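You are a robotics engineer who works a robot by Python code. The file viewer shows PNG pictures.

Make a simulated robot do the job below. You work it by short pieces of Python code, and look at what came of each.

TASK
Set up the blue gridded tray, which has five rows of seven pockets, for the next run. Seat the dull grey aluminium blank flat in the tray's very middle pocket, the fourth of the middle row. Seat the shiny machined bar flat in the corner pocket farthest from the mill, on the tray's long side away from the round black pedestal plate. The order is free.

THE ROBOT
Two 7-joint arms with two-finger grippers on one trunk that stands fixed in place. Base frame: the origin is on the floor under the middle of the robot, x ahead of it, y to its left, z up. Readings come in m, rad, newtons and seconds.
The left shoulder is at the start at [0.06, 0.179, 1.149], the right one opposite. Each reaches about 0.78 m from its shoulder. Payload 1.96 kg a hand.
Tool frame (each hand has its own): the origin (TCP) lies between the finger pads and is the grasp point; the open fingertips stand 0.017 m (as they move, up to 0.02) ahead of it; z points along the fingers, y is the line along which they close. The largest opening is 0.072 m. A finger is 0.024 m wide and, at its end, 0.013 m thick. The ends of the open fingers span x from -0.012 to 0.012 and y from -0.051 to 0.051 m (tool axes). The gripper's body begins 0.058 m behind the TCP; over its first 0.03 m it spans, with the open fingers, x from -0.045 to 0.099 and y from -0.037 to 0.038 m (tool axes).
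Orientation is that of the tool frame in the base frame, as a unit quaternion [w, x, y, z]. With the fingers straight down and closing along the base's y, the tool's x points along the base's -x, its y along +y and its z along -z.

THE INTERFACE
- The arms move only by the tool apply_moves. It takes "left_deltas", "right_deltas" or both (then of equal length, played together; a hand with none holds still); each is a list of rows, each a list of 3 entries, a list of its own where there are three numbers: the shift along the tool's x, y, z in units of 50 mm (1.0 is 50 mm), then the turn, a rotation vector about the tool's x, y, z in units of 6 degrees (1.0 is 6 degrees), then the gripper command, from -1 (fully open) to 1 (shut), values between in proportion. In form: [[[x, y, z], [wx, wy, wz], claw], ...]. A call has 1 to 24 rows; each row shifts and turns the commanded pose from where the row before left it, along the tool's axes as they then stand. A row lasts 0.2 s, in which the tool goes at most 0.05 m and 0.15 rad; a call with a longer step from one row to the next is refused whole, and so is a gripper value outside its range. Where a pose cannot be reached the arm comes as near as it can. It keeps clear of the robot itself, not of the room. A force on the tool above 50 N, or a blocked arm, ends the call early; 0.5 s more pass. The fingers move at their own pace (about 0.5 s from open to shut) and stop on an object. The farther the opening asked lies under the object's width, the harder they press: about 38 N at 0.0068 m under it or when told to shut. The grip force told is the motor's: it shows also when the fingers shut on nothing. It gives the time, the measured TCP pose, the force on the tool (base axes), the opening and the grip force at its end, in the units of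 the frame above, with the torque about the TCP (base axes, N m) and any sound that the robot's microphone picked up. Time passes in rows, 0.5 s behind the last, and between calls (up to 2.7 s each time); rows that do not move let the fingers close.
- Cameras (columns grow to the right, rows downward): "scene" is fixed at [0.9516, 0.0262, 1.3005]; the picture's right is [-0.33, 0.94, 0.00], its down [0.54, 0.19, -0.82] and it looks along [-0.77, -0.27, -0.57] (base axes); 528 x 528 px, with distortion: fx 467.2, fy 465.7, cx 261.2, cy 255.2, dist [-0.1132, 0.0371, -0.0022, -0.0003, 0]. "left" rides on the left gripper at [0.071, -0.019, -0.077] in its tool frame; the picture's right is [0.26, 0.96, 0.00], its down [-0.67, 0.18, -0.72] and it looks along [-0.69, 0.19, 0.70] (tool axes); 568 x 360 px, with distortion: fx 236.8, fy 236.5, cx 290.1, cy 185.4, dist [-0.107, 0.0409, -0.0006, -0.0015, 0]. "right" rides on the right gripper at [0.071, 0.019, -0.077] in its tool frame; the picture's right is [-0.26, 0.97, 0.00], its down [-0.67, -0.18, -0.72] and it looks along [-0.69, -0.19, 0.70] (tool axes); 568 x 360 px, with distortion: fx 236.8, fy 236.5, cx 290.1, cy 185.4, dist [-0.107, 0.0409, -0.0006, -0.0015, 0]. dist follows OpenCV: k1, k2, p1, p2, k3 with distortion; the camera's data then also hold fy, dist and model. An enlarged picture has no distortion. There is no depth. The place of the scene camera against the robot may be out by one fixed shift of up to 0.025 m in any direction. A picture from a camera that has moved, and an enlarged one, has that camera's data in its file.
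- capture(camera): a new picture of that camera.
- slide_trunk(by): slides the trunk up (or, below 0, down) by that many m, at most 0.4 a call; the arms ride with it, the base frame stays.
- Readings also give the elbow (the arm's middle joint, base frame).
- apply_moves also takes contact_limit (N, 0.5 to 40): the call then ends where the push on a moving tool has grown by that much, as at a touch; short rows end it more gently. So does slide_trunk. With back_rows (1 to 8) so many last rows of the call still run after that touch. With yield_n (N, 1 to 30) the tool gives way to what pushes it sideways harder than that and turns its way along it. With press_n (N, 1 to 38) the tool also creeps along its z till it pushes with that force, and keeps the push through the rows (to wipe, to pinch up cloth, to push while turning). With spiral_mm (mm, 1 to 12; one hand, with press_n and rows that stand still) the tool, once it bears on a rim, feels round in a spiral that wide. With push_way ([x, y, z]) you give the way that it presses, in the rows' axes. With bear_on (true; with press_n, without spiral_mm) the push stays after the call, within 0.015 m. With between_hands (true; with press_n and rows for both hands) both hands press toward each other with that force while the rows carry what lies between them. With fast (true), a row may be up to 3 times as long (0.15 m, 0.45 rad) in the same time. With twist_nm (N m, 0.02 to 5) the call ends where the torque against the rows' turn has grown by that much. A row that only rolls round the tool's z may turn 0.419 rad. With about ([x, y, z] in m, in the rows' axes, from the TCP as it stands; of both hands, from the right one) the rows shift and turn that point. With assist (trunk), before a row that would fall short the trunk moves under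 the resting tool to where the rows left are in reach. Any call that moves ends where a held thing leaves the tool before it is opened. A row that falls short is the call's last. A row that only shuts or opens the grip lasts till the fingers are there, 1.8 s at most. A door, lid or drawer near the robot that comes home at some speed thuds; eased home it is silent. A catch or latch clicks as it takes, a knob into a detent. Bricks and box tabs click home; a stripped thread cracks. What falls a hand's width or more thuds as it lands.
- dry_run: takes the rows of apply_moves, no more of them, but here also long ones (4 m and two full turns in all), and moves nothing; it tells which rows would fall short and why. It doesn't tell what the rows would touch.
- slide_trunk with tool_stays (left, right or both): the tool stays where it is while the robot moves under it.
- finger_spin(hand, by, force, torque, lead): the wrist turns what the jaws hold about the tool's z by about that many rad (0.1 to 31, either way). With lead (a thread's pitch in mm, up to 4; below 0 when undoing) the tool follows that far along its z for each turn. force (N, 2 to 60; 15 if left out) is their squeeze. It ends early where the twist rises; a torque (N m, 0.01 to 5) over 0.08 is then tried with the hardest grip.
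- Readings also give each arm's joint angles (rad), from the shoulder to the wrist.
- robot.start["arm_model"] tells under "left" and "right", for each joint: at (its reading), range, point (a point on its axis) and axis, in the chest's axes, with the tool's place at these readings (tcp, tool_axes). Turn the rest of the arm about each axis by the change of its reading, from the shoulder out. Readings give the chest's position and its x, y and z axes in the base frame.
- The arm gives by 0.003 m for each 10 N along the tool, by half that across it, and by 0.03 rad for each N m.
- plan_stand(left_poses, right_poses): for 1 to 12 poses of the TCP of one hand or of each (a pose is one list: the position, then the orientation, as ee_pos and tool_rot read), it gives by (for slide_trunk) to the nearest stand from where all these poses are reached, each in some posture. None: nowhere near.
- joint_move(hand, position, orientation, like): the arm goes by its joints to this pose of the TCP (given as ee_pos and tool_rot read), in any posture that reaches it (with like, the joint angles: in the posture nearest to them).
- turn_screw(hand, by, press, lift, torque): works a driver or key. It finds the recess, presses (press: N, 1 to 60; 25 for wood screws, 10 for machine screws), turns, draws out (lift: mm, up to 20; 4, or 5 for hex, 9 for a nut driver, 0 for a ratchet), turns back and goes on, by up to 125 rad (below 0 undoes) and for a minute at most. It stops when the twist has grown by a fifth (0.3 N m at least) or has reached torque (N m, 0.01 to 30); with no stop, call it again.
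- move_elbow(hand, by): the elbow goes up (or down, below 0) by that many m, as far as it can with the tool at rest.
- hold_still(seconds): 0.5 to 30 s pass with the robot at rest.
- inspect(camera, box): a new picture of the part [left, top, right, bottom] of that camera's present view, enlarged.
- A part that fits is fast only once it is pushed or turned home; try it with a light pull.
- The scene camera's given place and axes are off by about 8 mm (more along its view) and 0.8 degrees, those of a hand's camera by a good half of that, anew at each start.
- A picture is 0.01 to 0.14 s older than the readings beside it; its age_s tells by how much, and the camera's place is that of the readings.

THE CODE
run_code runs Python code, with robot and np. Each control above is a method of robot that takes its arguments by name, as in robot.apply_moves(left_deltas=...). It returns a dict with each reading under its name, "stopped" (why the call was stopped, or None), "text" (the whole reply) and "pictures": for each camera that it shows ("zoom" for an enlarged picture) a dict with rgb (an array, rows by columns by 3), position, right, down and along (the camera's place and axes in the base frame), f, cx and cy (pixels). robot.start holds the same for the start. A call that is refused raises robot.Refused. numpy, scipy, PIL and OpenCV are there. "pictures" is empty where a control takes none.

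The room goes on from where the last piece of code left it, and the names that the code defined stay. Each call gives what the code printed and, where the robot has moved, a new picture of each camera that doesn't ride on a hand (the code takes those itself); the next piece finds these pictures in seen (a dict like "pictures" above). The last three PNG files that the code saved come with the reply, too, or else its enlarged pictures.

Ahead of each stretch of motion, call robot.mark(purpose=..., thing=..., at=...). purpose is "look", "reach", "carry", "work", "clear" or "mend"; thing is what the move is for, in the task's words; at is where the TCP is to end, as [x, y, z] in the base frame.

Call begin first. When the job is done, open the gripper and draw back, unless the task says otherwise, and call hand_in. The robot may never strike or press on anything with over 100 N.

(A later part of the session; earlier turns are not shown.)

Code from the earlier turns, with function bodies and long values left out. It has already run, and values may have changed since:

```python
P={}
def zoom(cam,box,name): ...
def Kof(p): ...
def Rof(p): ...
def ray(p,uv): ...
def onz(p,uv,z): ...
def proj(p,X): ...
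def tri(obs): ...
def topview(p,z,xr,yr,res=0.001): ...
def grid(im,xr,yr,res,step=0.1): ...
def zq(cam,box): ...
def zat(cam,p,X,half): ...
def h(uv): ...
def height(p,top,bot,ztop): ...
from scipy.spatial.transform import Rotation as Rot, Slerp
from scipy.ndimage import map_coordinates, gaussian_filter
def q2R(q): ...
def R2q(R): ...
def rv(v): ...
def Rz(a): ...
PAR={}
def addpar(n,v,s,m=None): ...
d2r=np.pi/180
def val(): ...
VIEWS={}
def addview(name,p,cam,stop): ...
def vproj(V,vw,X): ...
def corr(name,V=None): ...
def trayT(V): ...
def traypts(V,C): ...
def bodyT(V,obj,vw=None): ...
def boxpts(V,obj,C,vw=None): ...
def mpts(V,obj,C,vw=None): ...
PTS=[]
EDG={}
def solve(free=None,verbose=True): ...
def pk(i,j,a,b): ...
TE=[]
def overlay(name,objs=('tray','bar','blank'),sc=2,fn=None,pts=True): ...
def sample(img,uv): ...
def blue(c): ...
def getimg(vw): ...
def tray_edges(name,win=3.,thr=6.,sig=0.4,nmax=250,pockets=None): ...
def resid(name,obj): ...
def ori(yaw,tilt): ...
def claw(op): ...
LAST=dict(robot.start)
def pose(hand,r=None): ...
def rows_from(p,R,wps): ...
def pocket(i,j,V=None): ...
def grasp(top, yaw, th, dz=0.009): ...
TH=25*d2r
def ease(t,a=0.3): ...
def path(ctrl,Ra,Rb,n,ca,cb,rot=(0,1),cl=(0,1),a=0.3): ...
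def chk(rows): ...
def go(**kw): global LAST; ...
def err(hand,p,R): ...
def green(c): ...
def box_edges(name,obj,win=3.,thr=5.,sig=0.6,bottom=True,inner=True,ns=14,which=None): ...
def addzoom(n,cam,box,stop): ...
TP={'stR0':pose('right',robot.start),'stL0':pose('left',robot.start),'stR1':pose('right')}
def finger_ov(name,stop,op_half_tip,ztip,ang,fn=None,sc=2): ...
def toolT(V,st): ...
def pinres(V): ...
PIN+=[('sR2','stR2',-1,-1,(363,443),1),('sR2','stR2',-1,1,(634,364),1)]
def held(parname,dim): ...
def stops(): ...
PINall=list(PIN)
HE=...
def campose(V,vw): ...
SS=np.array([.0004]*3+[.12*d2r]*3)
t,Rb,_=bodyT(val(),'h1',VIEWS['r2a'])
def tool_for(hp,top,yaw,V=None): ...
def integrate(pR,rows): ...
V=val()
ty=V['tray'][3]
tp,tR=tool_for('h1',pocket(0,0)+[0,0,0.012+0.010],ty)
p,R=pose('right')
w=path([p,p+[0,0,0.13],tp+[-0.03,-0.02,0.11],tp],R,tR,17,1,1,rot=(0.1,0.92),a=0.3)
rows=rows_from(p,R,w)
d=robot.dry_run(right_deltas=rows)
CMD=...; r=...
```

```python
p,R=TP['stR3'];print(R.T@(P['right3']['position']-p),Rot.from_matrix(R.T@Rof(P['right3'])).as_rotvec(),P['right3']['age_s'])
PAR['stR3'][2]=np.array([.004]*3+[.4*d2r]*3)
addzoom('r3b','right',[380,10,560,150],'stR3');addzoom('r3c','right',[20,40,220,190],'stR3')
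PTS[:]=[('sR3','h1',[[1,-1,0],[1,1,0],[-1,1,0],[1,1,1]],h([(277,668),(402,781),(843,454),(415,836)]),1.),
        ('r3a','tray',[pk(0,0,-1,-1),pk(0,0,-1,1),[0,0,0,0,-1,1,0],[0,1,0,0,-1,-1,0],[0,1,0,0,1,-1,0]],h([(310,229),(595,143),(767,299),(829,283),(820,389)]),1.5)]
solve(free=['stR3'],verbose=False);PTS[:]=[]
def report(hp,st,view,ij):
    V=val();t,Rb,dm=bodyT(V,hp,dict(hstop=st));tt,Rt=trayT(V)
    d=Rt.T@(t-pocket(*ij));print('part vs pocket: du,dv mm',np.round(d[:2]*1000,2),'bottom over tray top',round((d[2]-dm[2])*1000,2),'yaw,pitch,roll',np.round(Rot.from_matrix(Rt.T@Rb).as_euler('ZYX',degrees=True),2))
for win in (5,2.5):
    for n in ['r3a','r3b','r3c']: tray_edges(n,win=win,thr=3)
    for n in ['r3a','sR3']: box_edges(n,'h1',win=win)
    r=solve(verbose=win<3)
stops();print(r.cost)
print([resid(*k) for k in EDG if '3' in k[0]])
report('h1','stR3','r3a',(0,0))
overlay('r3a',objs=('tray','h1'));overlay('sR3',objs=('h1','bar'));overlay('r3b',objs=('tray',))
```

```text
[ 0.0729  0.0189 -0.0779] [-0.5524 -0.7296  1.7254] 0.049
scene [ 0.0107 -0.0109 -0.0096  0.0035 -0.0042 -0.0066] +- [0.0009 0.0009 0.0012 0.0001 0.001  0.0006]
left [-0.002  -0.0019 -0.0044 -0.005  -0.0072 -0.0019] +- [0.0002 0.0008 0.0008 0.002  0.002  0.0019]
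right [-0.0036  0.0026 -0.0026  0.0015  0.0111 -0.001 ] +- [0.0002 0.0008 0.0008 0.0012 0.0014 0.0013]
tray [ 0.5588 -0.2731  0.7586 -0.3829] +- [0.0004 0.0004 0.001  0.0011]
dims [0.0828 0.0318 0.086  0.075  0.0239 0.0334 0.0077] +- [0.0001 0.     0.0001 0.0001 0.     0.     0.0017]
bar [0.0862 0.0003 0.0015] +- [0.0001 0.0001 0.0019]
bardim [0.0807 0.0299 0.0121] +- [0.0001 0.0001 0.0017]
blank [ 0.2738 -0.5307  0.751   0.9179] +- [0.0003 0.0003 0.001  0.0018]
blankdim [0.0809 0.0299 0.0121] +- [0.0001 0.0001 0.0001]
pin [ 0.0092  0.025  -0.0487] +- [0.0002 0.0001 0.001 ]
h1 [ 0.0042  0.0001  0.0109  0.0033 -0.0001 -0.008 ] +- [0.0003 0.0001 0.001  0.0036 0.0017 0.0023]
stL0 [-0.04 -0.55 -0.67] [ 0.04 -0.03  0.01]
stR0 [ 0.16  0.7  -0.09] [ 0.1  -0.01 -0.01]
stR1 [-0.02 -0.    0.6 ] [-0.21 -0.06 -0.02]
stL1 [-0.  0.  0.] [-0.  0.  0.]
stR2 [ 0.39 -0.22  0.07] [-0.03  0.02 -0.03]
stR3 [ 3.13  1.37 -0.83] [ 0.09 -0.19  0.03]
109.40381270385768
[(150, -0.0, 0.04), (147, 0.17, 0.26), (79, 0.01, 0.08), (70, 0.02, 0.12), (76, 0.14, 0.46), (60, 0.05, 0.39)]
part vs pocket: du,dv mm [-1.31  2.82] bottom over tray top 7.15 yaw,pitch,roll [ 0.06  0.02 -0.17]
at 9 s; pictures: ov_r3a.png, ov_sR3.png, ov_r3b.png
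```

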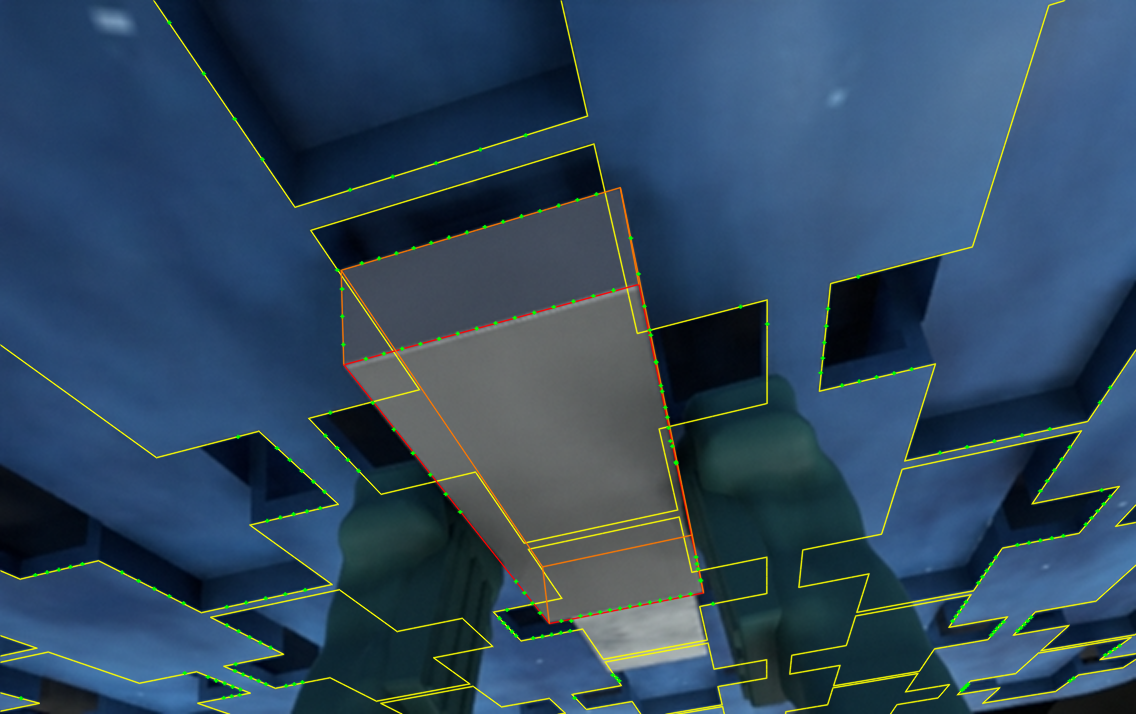

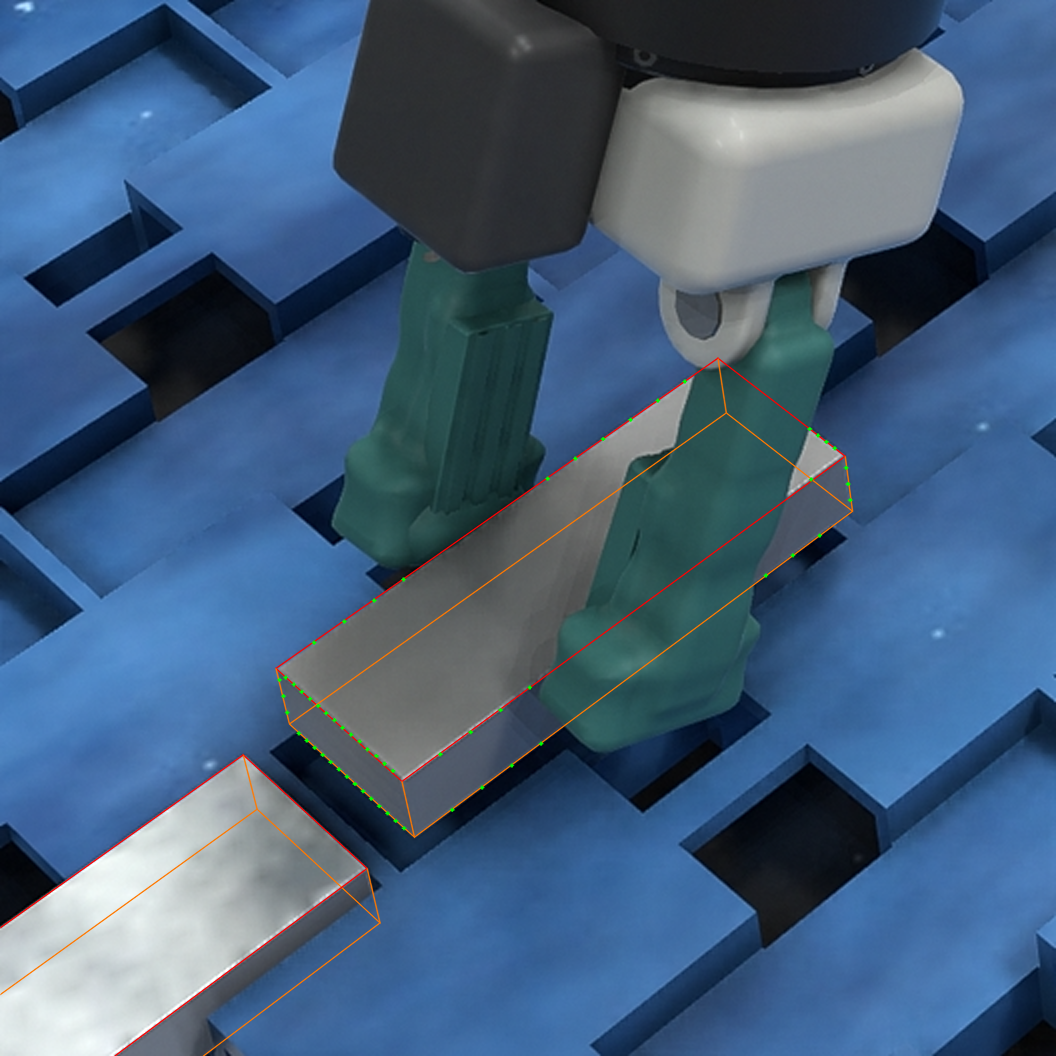

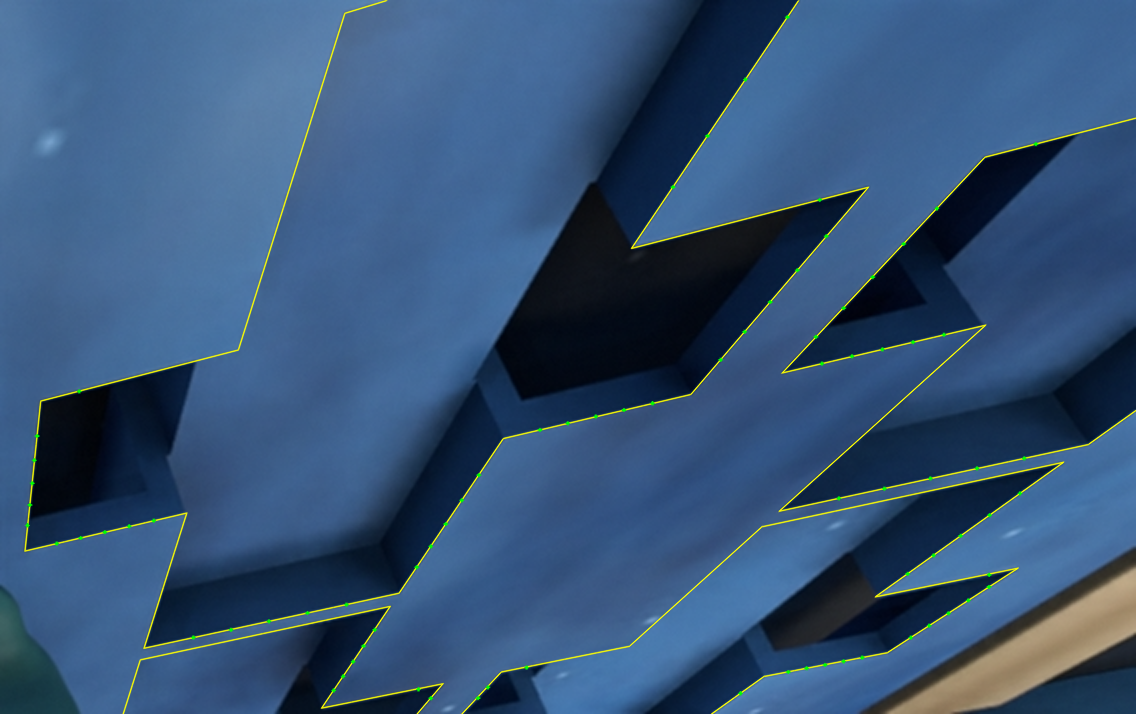

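```python
def shift_rows(dw,n,c,Rtrue=None,dyaw=0.,frac=None):
    R=Rtrue if Rtrue is not None else pose('right')[1]
    p=np.zeros(3);dw=np.array(dw,float)
    e=ease(np.arange(1,n+1)/n) if frac is None else np.array(frac)
    if e.ndim==1: e=np.c_[e,e,e]
    cs=c if np.ndim(c) else [c]*len(e)
    return rows_from(p,R,[(dw*e[i],Rz(dyaw*e[i][0])@R,cs[i]) for i in range(len(e))])
def look(k,hp,ij,objs=None):
    st='stR%d'%k;TP[st]=pose('right')
    prev=PAR['stR%d'%(k-1)][0].copy()
    addzoom('r%da'%k,'right',[170,10,410,210],st);addzoom('r%db'%k,'right',[380,10,560,150],st);addzoom('r%dc'%k,'right',[20,40,220,190],st)
    PAR[st][2]=np.array([.004]*3+[.4*d2r]*3)
    p,R=TP[st];print('cam in tool',R.T@(P['r%da'%k]['position']-p))
    n='sR%d'%k;P[n]=zat('scene',corr('scene0'),pocket(*ij)+[0,0,0.02],50);addview(n,P[n],'scene',None)
    for n in ['r%da'%k,'sR%d'%k]: VIEWS[n]['hstop']=st
    # coarse search of the stop's offset on edge strength
    V=val();best=None
    names=['r%d%s'%(k,s) for s in 'abc'];data=[]
    for n in names:
        vw=VIEWS[n];g=gaussian_filter(vw['p']['rgb'][...,2].astype(float),2.5);gy,gx=np.gradient(g)
        C=[];N=[]
        for i in range(-3,4):
            for j in range(-2,3):
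                for a,b,nn in TE:
                    a=np.array([i,j]+a,float);b=np.array([i,j]+b,float)
                    for s in (0.25,0.5,0.75): C.append(a+(b-a)*s);N.append([nn[0],nn[1],0])
        X=traypts(V,C);N=np.array(N,float)@trayT(V)[1].T;t,_=campose(V,vw)
        uv=vproj(V,vw,X);o=vproj(V,vw,X+N*0.001)-uv;ln=np.linalg.norm(o,axis=1)
        ok=np.isfinite(uv).all(1)&(uv[:,0]>0)&(uv[:,0]<568)&(uv[:,1]>0)&(uv[:,1]<357)&(((t-X)*N).sum(1)<0)&(ln>0.8)
        data.append((vw,X[ok],(o/ln[:,None])[ok],gx,gy))
    def score(c):
        W=dict(V);W[st]=np.r_[c,0,0,0];s=0
        for vw,X,o,gx,gy in data:
            if len(X)==0: continue
            uv=np.nan_to_num(vproj(W,vw,X));s+=(map_coordinates(gx,[uv[:,1],uv[:,0]],order=1)*o[:,0]+map_coordinates(gy,[uv[:,1],uv[:,0]],order=1)*o[:,1]).sum()
        return s
    g=np.arange(-0.005,0.0051,0.001);G=np.array(np.meshgrid(g,g,g)).reshape(3,-1).T
    c=G[np.argmax([score(c) for c in G])];PAR[st][0]=np.r_[c,0,0,0]
    for win in (6,3,2):
        for n in names: tray_edges(n,win=win,thr=3,sig=max(0.4,win/6))
        solve(free=[st],verbose=False)
    if hp:
        for win in (4,2.5):
            for n in ['r%da'%k,'sR%d'%k]: box_edges(n,hp,win=win)
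            solve(free=[st,hp],verbose=False)
    print(st,np.round(PAR[st][0][:3]*1000,2),np.round(PAR[st][0][3:]/d2r,2),[(kk,resid(*kk)) for kk in EDG if kk[0] in names+['sR%d'%k]])
    if hp: report(hp,st,None,ij)
    objs=objs or (('tray',hp) if hp else ('tray',))
    overlay('r%da'%k,objs=objs,pts=False);overlay('sR%d'%k,objs=objs[1:],pts=False)
Rt=trayT(val())[1]
rows=shift_rows(Rt@np.array([1.1,-2.8,-4.4])/1000,2,1.0,frac=[[.7,.7,.5],[1,1,1]])
robot.mark(purpose='carry',thing='dull grey aluminium blank',at=(tp-[0,0,0.018]).tolist())
r=go(right_deltas=rows);CMD=integrate(CMD,rows);err('right',*CMD)
look(4,'h1',(0,0))
```

```text
time: 10.2
left_ee_pos: [0.3359, -0.0558, 1.0674]
left_tool_rot: [0.0, -0.001, 1.0, 0.0]
left_contact_force: [0.2, -0.4, -0.4]
left_moment: [-0.05, 0.04, -0.03]
left_opening: 0.072
left_finger_force: 0.0
left_joint angles: [-0.632, 0.192, 0.082, 1.993, -0.019, 0.956, 0.724]
left_elbow: [0.1277, 0.1262, 1.4082]
right_ee_pos: [0.559, -0.2766, 0.7862]
right_tool_rot: [0.211, 0.188, 0.958, -0.04]
right_contact_force: [-1.1, -0.3, -0.4]
right_moment: [-0.03, -0.01, 0.01]
right_opening: 0.0297
right_finger_force: 37.7
right_joint angles: [-0.016, 1.18, -0.216, 1.529, 1.066, 0.059, -0.695]
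right_elbow: [0.3212, -0.1816, 1.2199]
right joints allow a turn about the tool's z of: [1.047, -4.538]
trunk travel left (down, up): [-0.694, 0.296]
chest position: [0.002, -0.0, 1.1484]
chest axes: [[1.0, 0.0, -0.002], [0.0, 1.0, 0.0009], [0.002, -0.0009, 1.0]]
pose err mm [-0.17  1.04  0.89] deg [-0.06  0.09 -0.01]
cam in tool [ 0.0717  0.0195 -0.0764]
stR4 [ 2.6   1.03 -0.34] [ 0.01 -0.14  0.01] [(('r4a', 'tray'), (134, 0.16, 0.28)), (('r4b', 'tray'), (72, -0.0, 0.09)), (('r4c', 'tray'), (64, 0.0, 0.1)), (('r4a', 'h1'), (73, 0.06, 0.36)), (('sR4', 'h1'), (60, 0.1, 0.28))]
part vs pocket: du,dv mm [-0.28 -2.  ] bottom over tray top 3.02 yaw,pitch,roll [ 0.09  0.1  -0.25]
at 10 s; pictures: scene, ov_r4a.png, ov_sR4.png
```

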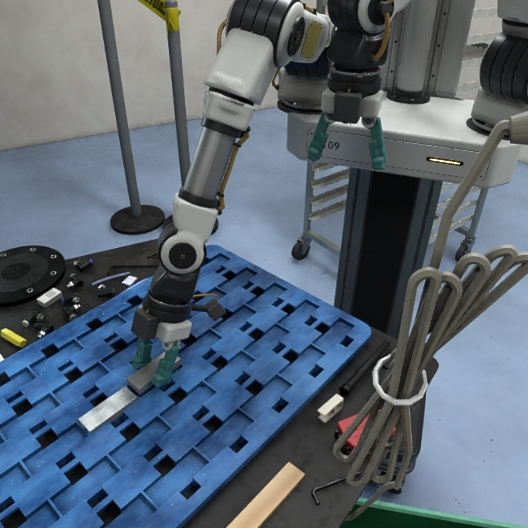

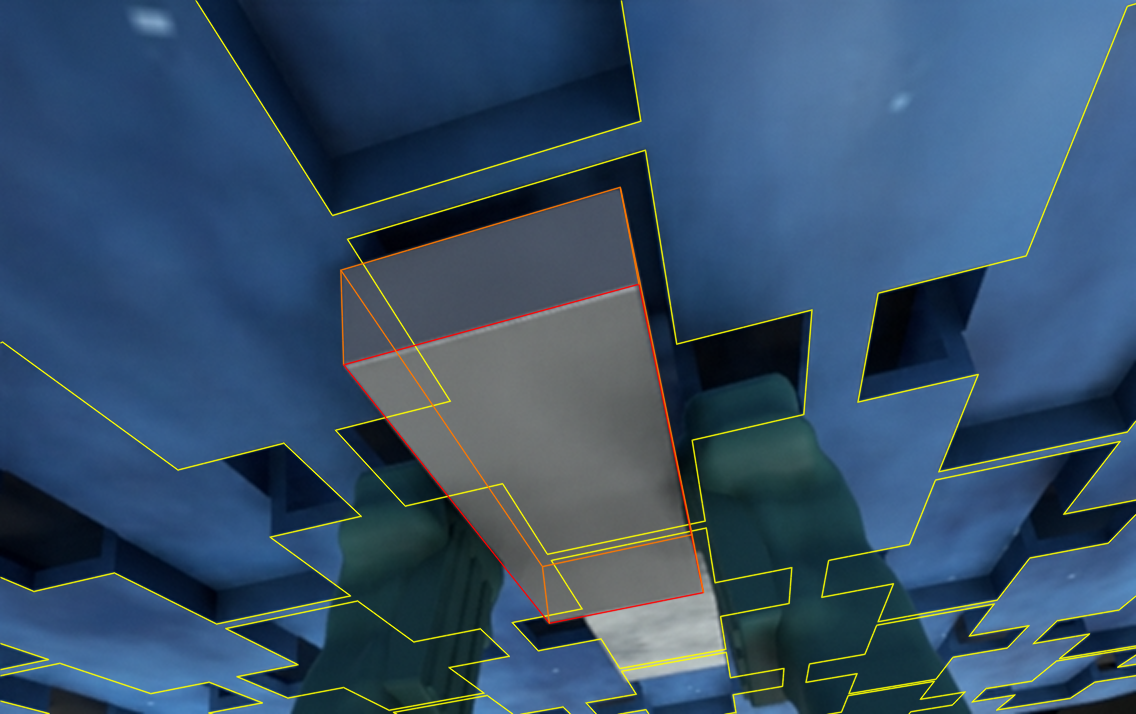

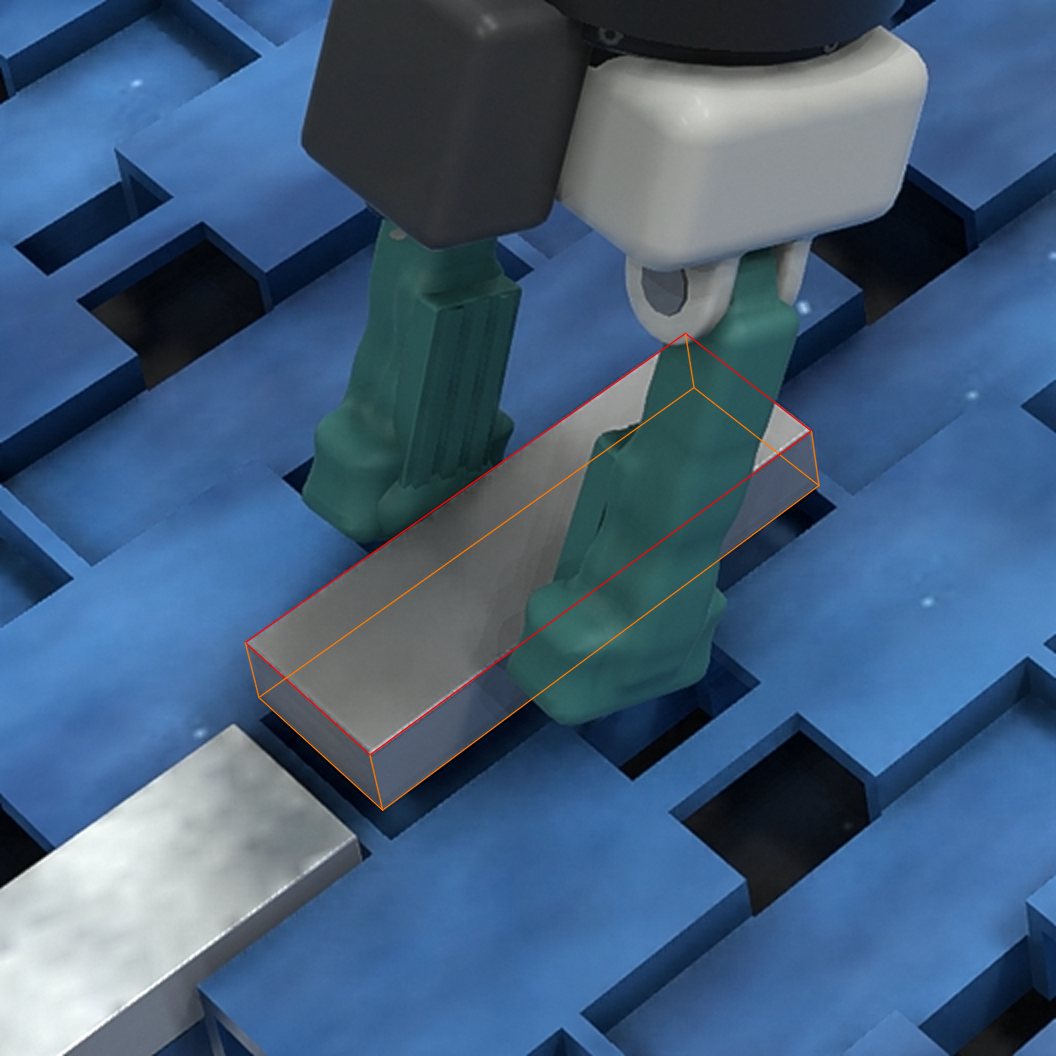

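```python
old=P['r4a']['rgb'].astype(float)
look(4,'h1',(0,0))
print(np.abs(old-P['r4a']['rgb']).mean())
```

```text
cam in tool [ 0.0717  0.0195 -0.0764]
stR4 [ 2.6   1.03 -0.34] [ 0.01 -0.14  0.01] [(('r4a', 'tray'), (135, 0.15, 0.28)), (('r4b', 'tray'), (72, 0.0, 0.08)), (('r4c', 'tray'), (64, 0.02, 0.08)), (('r4a', 'h1'), (72, 0.06, 0.36)), (('sR4', 'h1'), (60, 0.1, 0.26))]
part vs pocket: du,dv mm [-0.28 -2.  ] bottom over tray top 3.02 yaw,pitch,roll [ 0.09  0.1  -0.25]
1.2517638510803382
at 10 s; pictures: ov_r4a.png, ov_sR4.png
```

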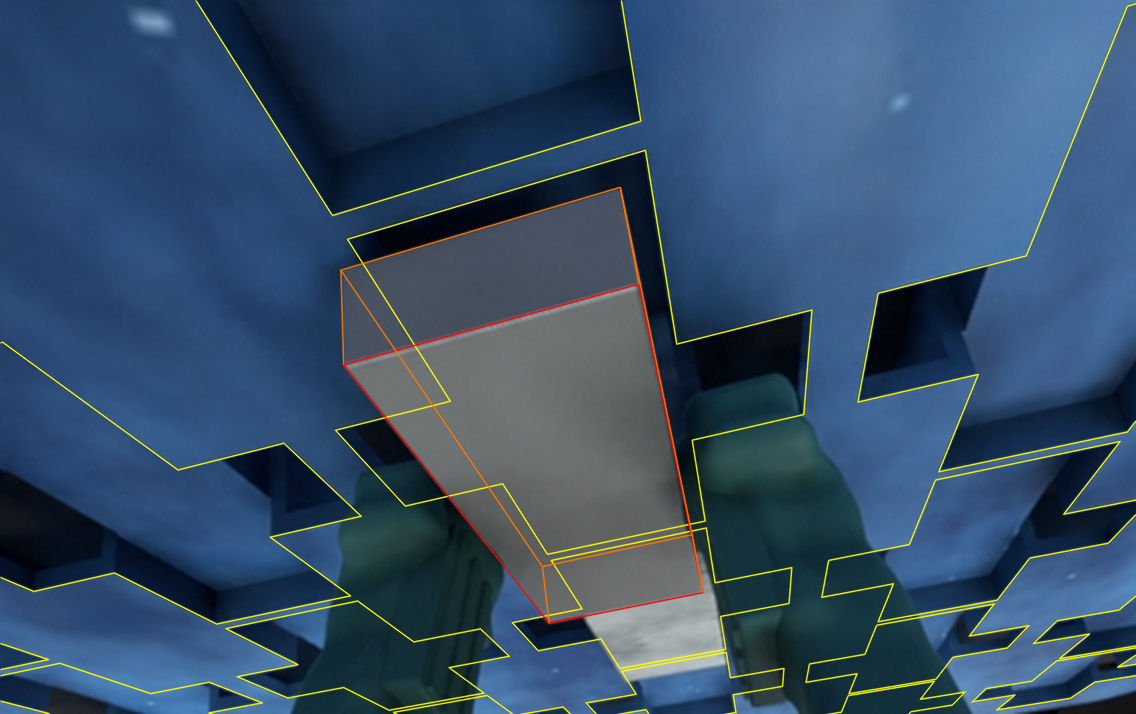

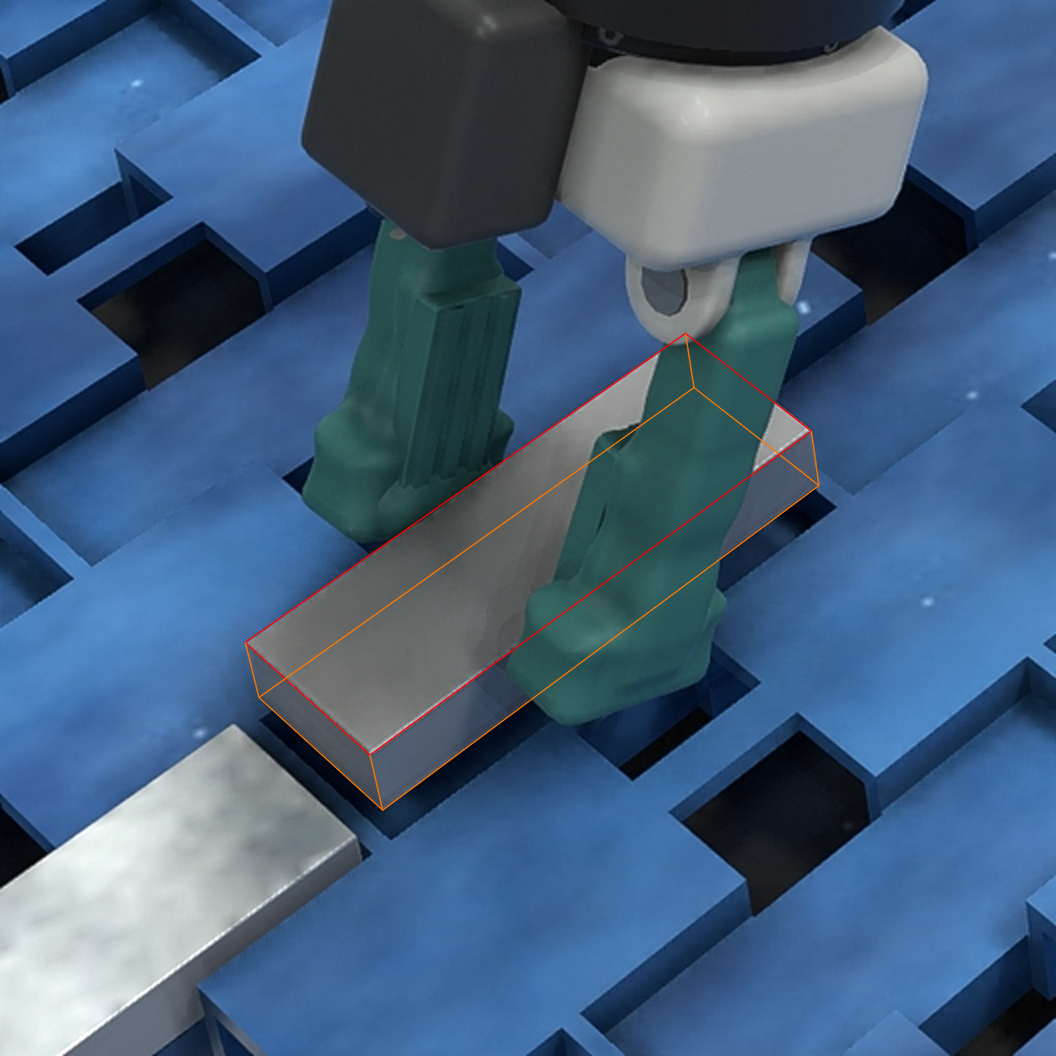

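```python
rows=shift_rows(Rt@np.array([0.0,1.8,-1.7])/1000,2,1.0,frac=[[.7,.7,.5],[1,1,1]])
r=go(right_deltas=rows);CMD=integrate(CMD,rows);err('right',*CMD)
look(5,'h1',(0,0))
```

```text
time: 10.8
left_ee_pos: [0.3359, -0.0557, 1.0674]
left_tool_rot: [0.0, -0.001, 1.0, 0.0]
left_contact_force: [1.0, -0.8, -0.4]
left_moment: [0.02, -0.03, 0.02]
left_opening: 0.072
left_finger_force: 0.1
left_joint angles: [-0.632, 0.192, 0.082, 1.993, -0.019, 0.956, 0.724]
left_elbow: [0.1277, 0.1262, 1.4082]
right_ee_pos: [0.5581, -0.2752, 0.7846]
right_tool_rot: [0.212, 0.189, 0.958, -0.04]
right_contact_force: [0.8, 0.4, -1.3]
right_moment: [-0.03, -0.01, -0.01]
right_opening: 0.0297
right_finger_force: 37.9
right_joint angles: [-0.021, 1.187, -0.22, 1.524, 1.068, 0.061, -0.688]
right_elbow: [0.3197, -0.1797, 1.2182]
right joints allow a turn about the tool's z of: [0.873, -4.538]
trunk travel left (down, up): [-0.694, 0.296]
chest position: [0.0019, 0.0001, 1.1484]
chest axes: [[1.0, 0.0, -0.002], [0.0, 1.0, 0.0008], [0.002, -0.0008, 1.0]]
pose err mm [-1.75  0.77  0.98] deg [-0.05 -0.03 -0.11]
cam in tool [ 0.0694  0.0209 -0.0764]
stR5 [1.41 1.76 0.1 ] [-0.01 -0.03 -0.07] [(('r5a', 'tray'), (130, 0.17, 0.28)), (('r5b', 'tray'), (71, 0.0, 0.06)), (('r5c', 'tray'), (63, 0.01, 0.1)), (('r5a', 'h1'), (75, 0.08, 0.32)), (('sR5', 'h1'), (60, -0.24, 0.63))]
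part vs pocket: du,dv mm [-0.37 -0.32] bottom over tray top 1.53 yaw,pitch,roll [ 0.05  0.1  -0.22]
at 11 s; pictures: scene, ov_r5a.png, ov_sR5.png
```

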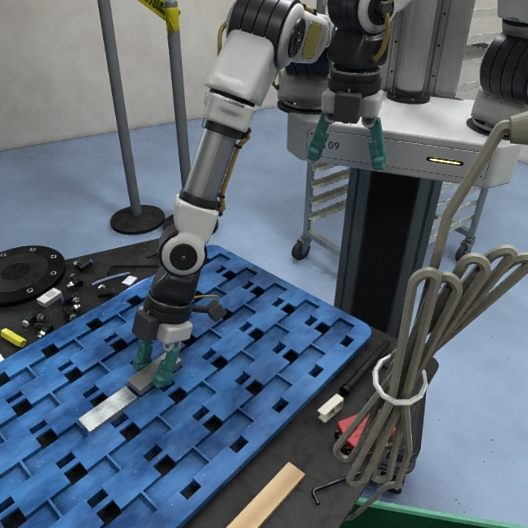

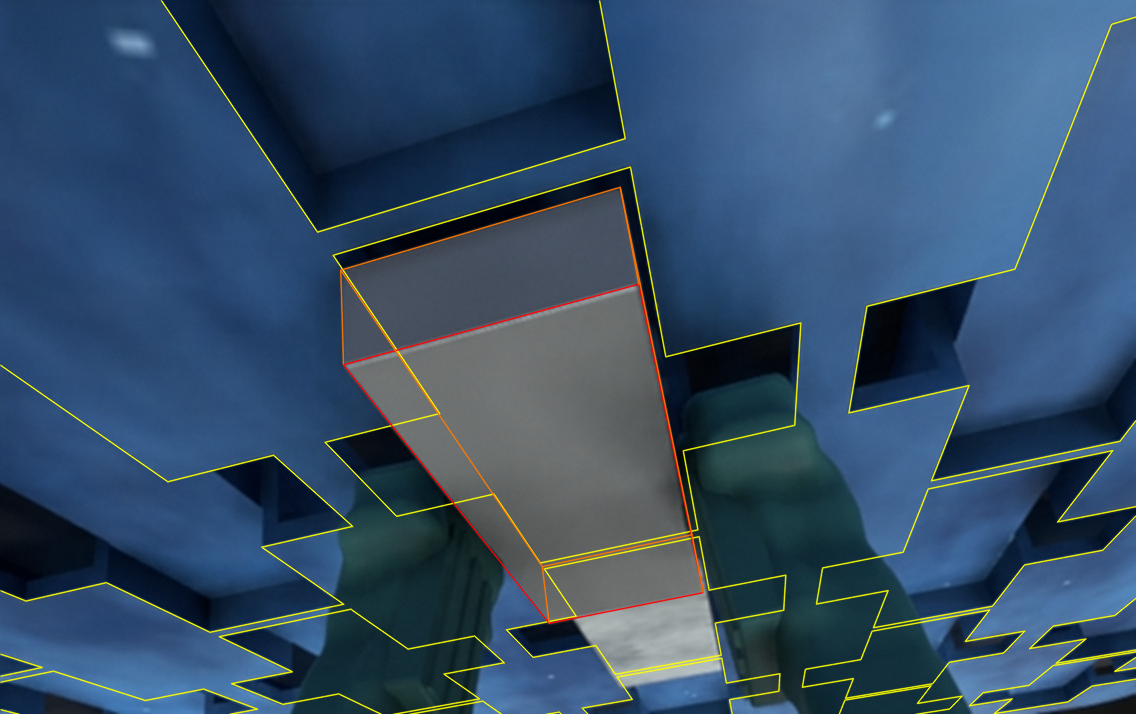

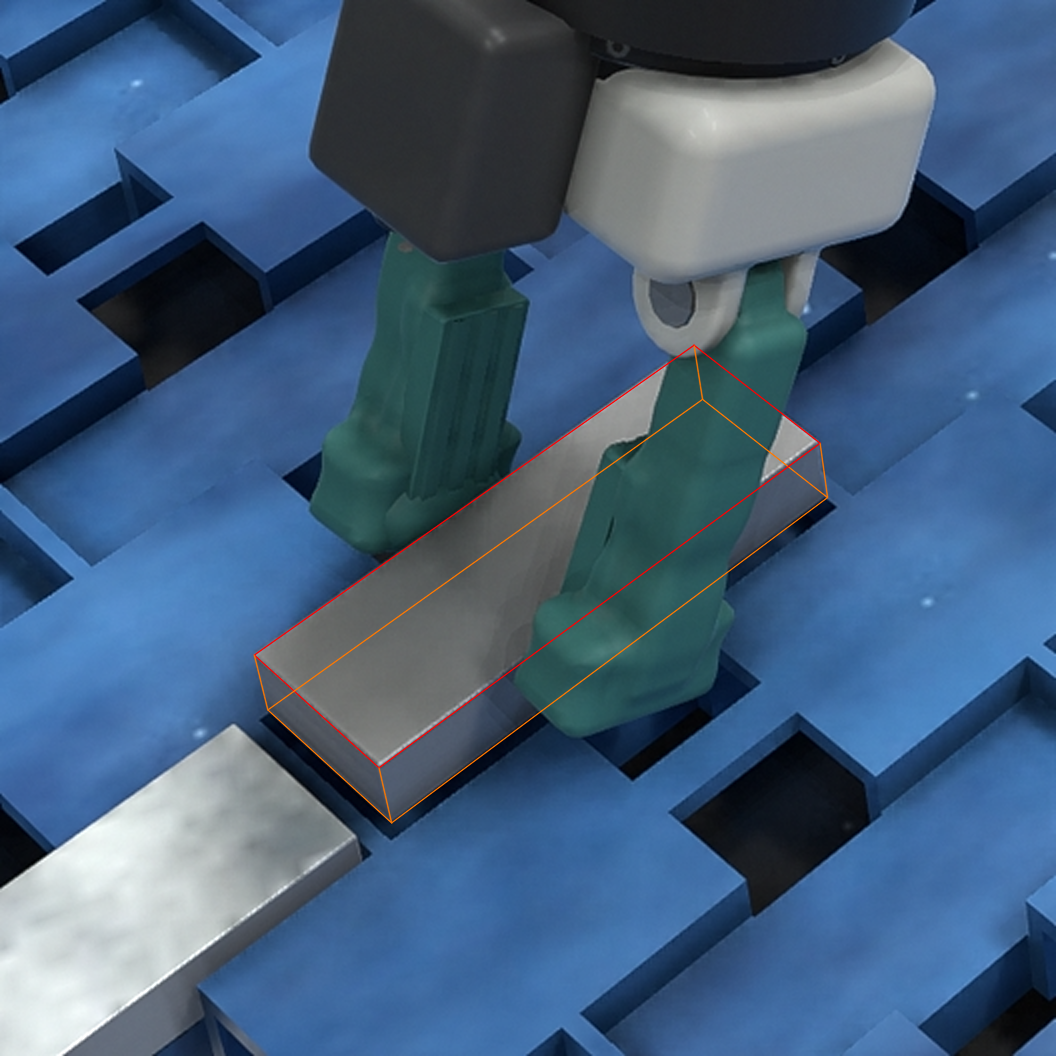

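```python
Rtrue=toolT(val(),'stR5')[1]
rows=shift_rows(Rt@np.array([0.15,0.3,-10.5])/1000,5,1.0,Rtrue=Rtrue,frac=[[1,1,.15],[1,1,.4],[1,1,.65],[1,1,.85],[1,1,1]])
r=go(right_deltas=rows,contact_limit=5);CMD=integrate(CMD,rows);err('right',*CMD);print(r['stopped'])
look(6,'h1',(0,0))
```

```text
time: 12.6
left_ee_pos: [0.3359, -0.0556, 1.0674]
left_tool_rot: [0.0, -0.001, 1.0, 0.0]
left_contact_force: [0.5, 0.4, -0.2]
left_moment: [0.03, -0.06, -0.03]
left_opening: 0.072
left_finger_force: 0.0
left_joint angles: [-0.632, 0.192, 0.082, 1.993, -0.019, 0.956, 0.723]
left_elbow: [0.1269, 0.1265, 1.4079]
right_ee_pos: [0.5594, -0.2743, 0.7753]
right_tool_rot: [0.212, 0.189, 0.958, -0.041]
right_contact_force: [-0.5, 0.3, -0.3]
right_moment: [0.0, 0.01, -0.02]
right_opening: 0.0297
right_finger_force: 37.6
right_joint angles: [-0.012, 1.21, -0.206, 1.503, 1.065, 0.049, -0.689]
right_elbow: [0.3243, -0.18, 1.2114]
right joints allow a turn about the tool's z of: [1.396, -4.538]
trunk travel left (down, up): [-0.694, 0.296]
chest position: [0.0018, 0.0002, 1.1483]
chest axes: [[1.0, 0.0, -0.0019], [0.0, 1.0, 0.0007], [0.0019, -0.0007, 1.0]]
stopped in row 5 (right hand): the force on the tool changed by as much as was asked; the commanded pose now lies on the row's line, as far along as the tool got
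pose err mm [-0.69  1.43  2.18] deg [-0.16 -0.01 -0.14]
stopped in row 5 (right hand): the force on the tool changed by as much as was asked; the commanded pose now lies on the row's line, as far along as the tool got
cam in tool [ 0.0716  0.0204 -0.0781]
stR6 [ 1.91  1.37 -1.58] [-0.08 -0.03 -0.05] [(('r6a', 'tray'), (105, 0.17, 0.28)), (('r6b', 'tray'), (61, 0.01, 0.05)), (('r6c', 'tray'), (47, 0.01, 0.13)), (('r6a', 'h1'), (50, -0.02, 0.22)), (('sR6', 'h1'), (36, 0.1, 0.48))]
part vs pocket: du,dv mm [-0.65  0.6 ] bottom over tray top -6.48 yaw,pitch,roll [ 0.04  0.08 -0.29]
at 13 s; pictures: scene, ov_r6a.png, ov_sR6.png
```

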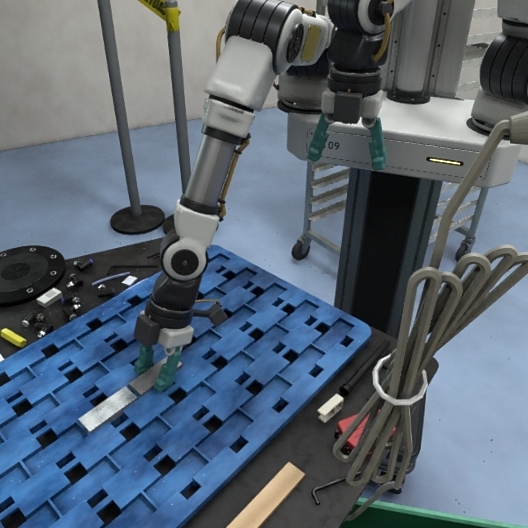

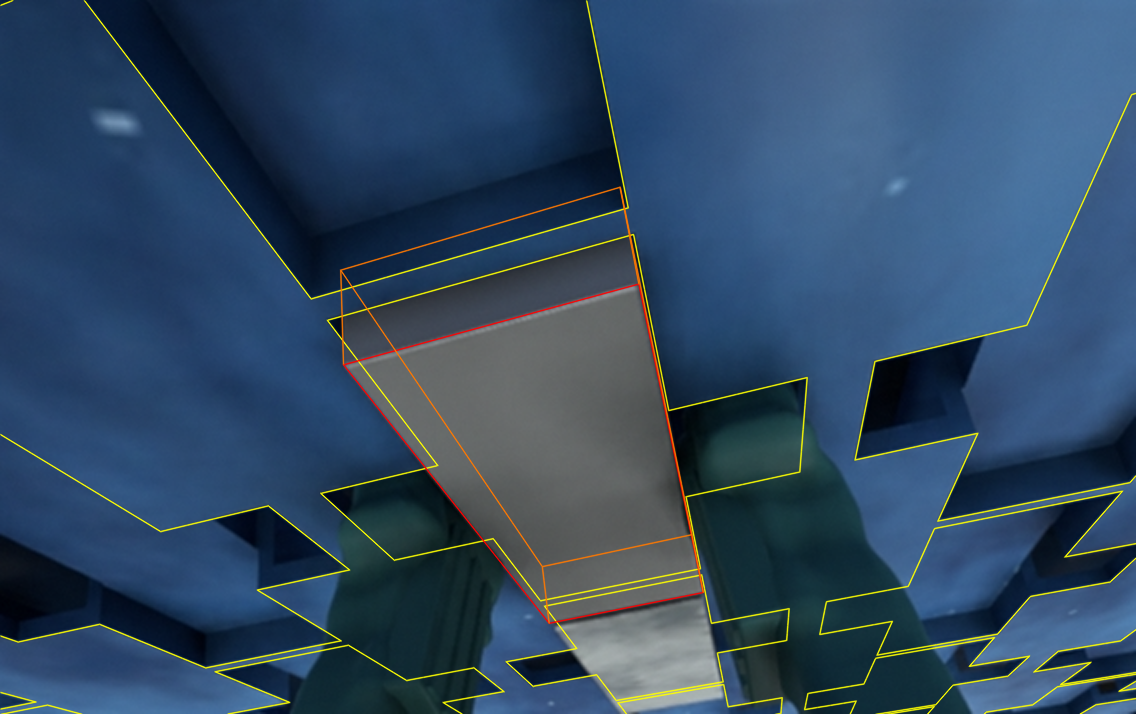

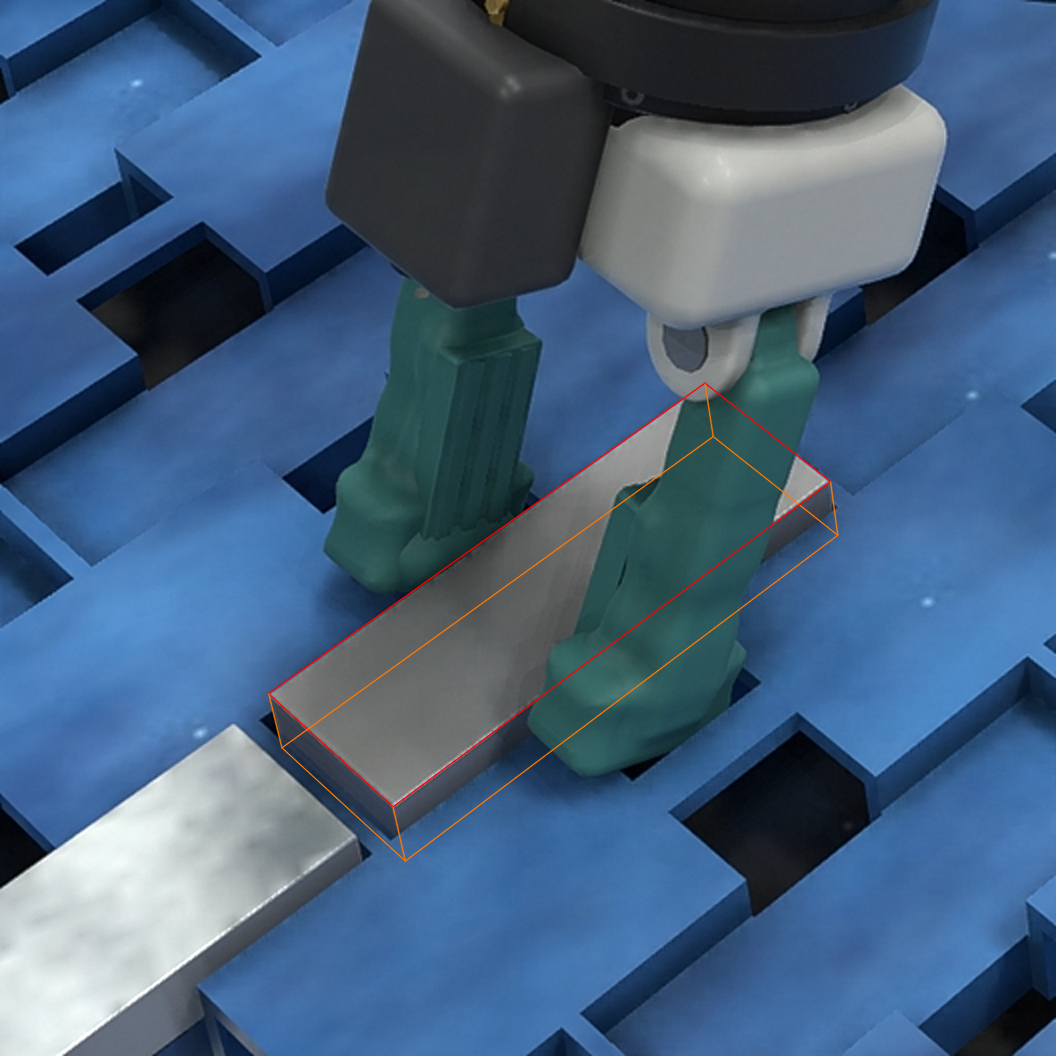

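```python
V=val();pt,Rtrue=toolT(V,'stR6');tt,Rt=trayT(V)
print('tcp vs pocket',1000*Rt.T@(pt-pocket(0,0)))
OP=claw(0.0335)
barc=bodyT(V,'bar')[0]
gbar=np.array([barc[0],barc[1],V['tray'][2]+0.018])+Rt@[-0.003,0,0]
Rbar=ori(V['tray'][3]+V['bar'][2],TH)
hov=gbar+[0,0,0.012]
up=pt+[0,0,0.014]
w1=[(pt,Rtrue,OP),(pt+[0,0,0.005],Rtrue,OP),(up,Rtrue,OP)]
rows1=rows_from(pt,Rtrue,w1)
w2=path([up,up+[0,0,0.018],hov+[0,0,0.018],hov],Rtrue,Rbar,6,OP,OP)
rows2=rows_from(up,Rtrue,w2);chk(rows2)
d=robot.dry_run(right_deltas=rows1+rows2);print(d['text'])
if 'short' not in d['text']:
    robot.mark(purpose='clear',thing='dull grey aluminium blank',at=up.tolist())
    r=go(right_deltas=rows1)
    if r['stopped'] is None and r['right_opening']>0.032 and abs(r['right_contact_force'][2])<4:
        robot.mark(purpose='reach',thing='shiny machined bar',at=gbar.tolist())
        r=go(right_deltas=rows2)
        look(7,None,(1,0),objs=('tray','bar'))
        pt,Rtrue=toolT(val(),'stR7');print('tcp vs bar grasp',1000*Rt.T@(pt-gbar),Rot.from_matrix(Rtrue@Rbar.T).as_rotvec()/d2r)
```

```text
tcp vs pocket [-1.3772  0.4654 17.3014]
rows 6 max step 0.02239610611226115 max turn 0.001524506692470006
every row is in reach
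time: 13.9
left_ee_pos: [0.3356, -0.0555, 1.0675]
left_tool_rot: [0.0, -0.001, 1.0, 0.0]
left_contact_force: [0.2, -0.1, -0.6]
left_moment: [0.02, 0.0, -0.03]
left_opening: 0.072
left_finger_force: 0.0
left_joint angles: [-0.632, 0.192, 0.082, 1.993, -0.019, 0.956, 0.724]
left_elbow: [0.1269, 0.1265, 1.4079]
right_ee_pos: [0.5594, -0.2749, 0.7905]
right_tool_rot: [0.21, 0.188, 0.959, -0.04]
right_contact_force: [-0.3, 0.9, 0.7]
right_moment: [0.04, 0.02, 0.02]
right_opening: 0.0338
right_finger_force: 0.0
right_joint angles: [-0.037, 1.169, -0.237, 1.534, 1.063, 0.075, -0.672]
right_elbow: [0.3211, -0.1766, 1.2215]
right joints allow a turn about the tool's z of: [0.873, -4.538]
trunk travel left (down, up): [-0.694, 0.296]
chest position: [0.0016, 0.0003, 1.1484]
chest axes: [[1.0, 0.0, -0.0017], [0.0, 1.0, 0.0006], [0.0017, -0.0006, 1.0]]
time: 15.5
left_ee_pos: [0.3357, -0.0556, 1.0675]
left_tool_rot: [0.0, -0.001, 1.0, 0.0]
left_contact_force: [0.0, -0.3, 0.3]
left_moment: [0.01, 0.02, 0.01]
left_opening: 0.072
left_finger_force: 0.0
left_joint angles: [-0.632, 0.19, 0.082, 1.995, -0.019, 0.956, 0.724]
left_elbow: [0.128, 0.1255, 1.4055]
right_ee_pos: [0.6377, -0.3045, 0.7886]
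right_tool_rot: [0.21, 0.184, 0.959, -0.042]
right_contact_force: [-0.1, 0.3, 0.3]
right_moment: [0.0, -0.01, 0.02]
right_opening: 0.0338
right_finger_force: 0.0
right_joint angles: [-0.117, 1.482, -0.592, 0.993, 0.96, 0.447, -0.279]
right_elbow: [0.3318, -0.1681, 1.1422]
right joints allow a turn about the tool's z of: [0.524, -3.84]
trunk travel left (down, up): [-0.694, 0.296]
chest position: [0.002, 0.0002, 1.1484]
chest axes: [[1.0, 0.0, -0.0021], [0.0, 1.0, 0.0007], [0.0021, -0.0007, 1.0]]
cam in tool [ 0.0708  0.0184 -0.0762]
stR7 [ 1.38  0.36 -0.2 ] [ 0.   -0.09  0.02] [(('r7a', 'tray'), (142, 0.15, 0.23)), (('r7b', 'tray'), (73, 0.01, 0.1)), (('r7c', 'tray'), (68, -0.01, 0.12))]
tcp vs bar grasp [ 0.3765  0.3593 11.5778] [-0.1066  0.2251  0.0776]
at 16 s; pictures: scene, ov_r7a.png, ov_sR7.png
```

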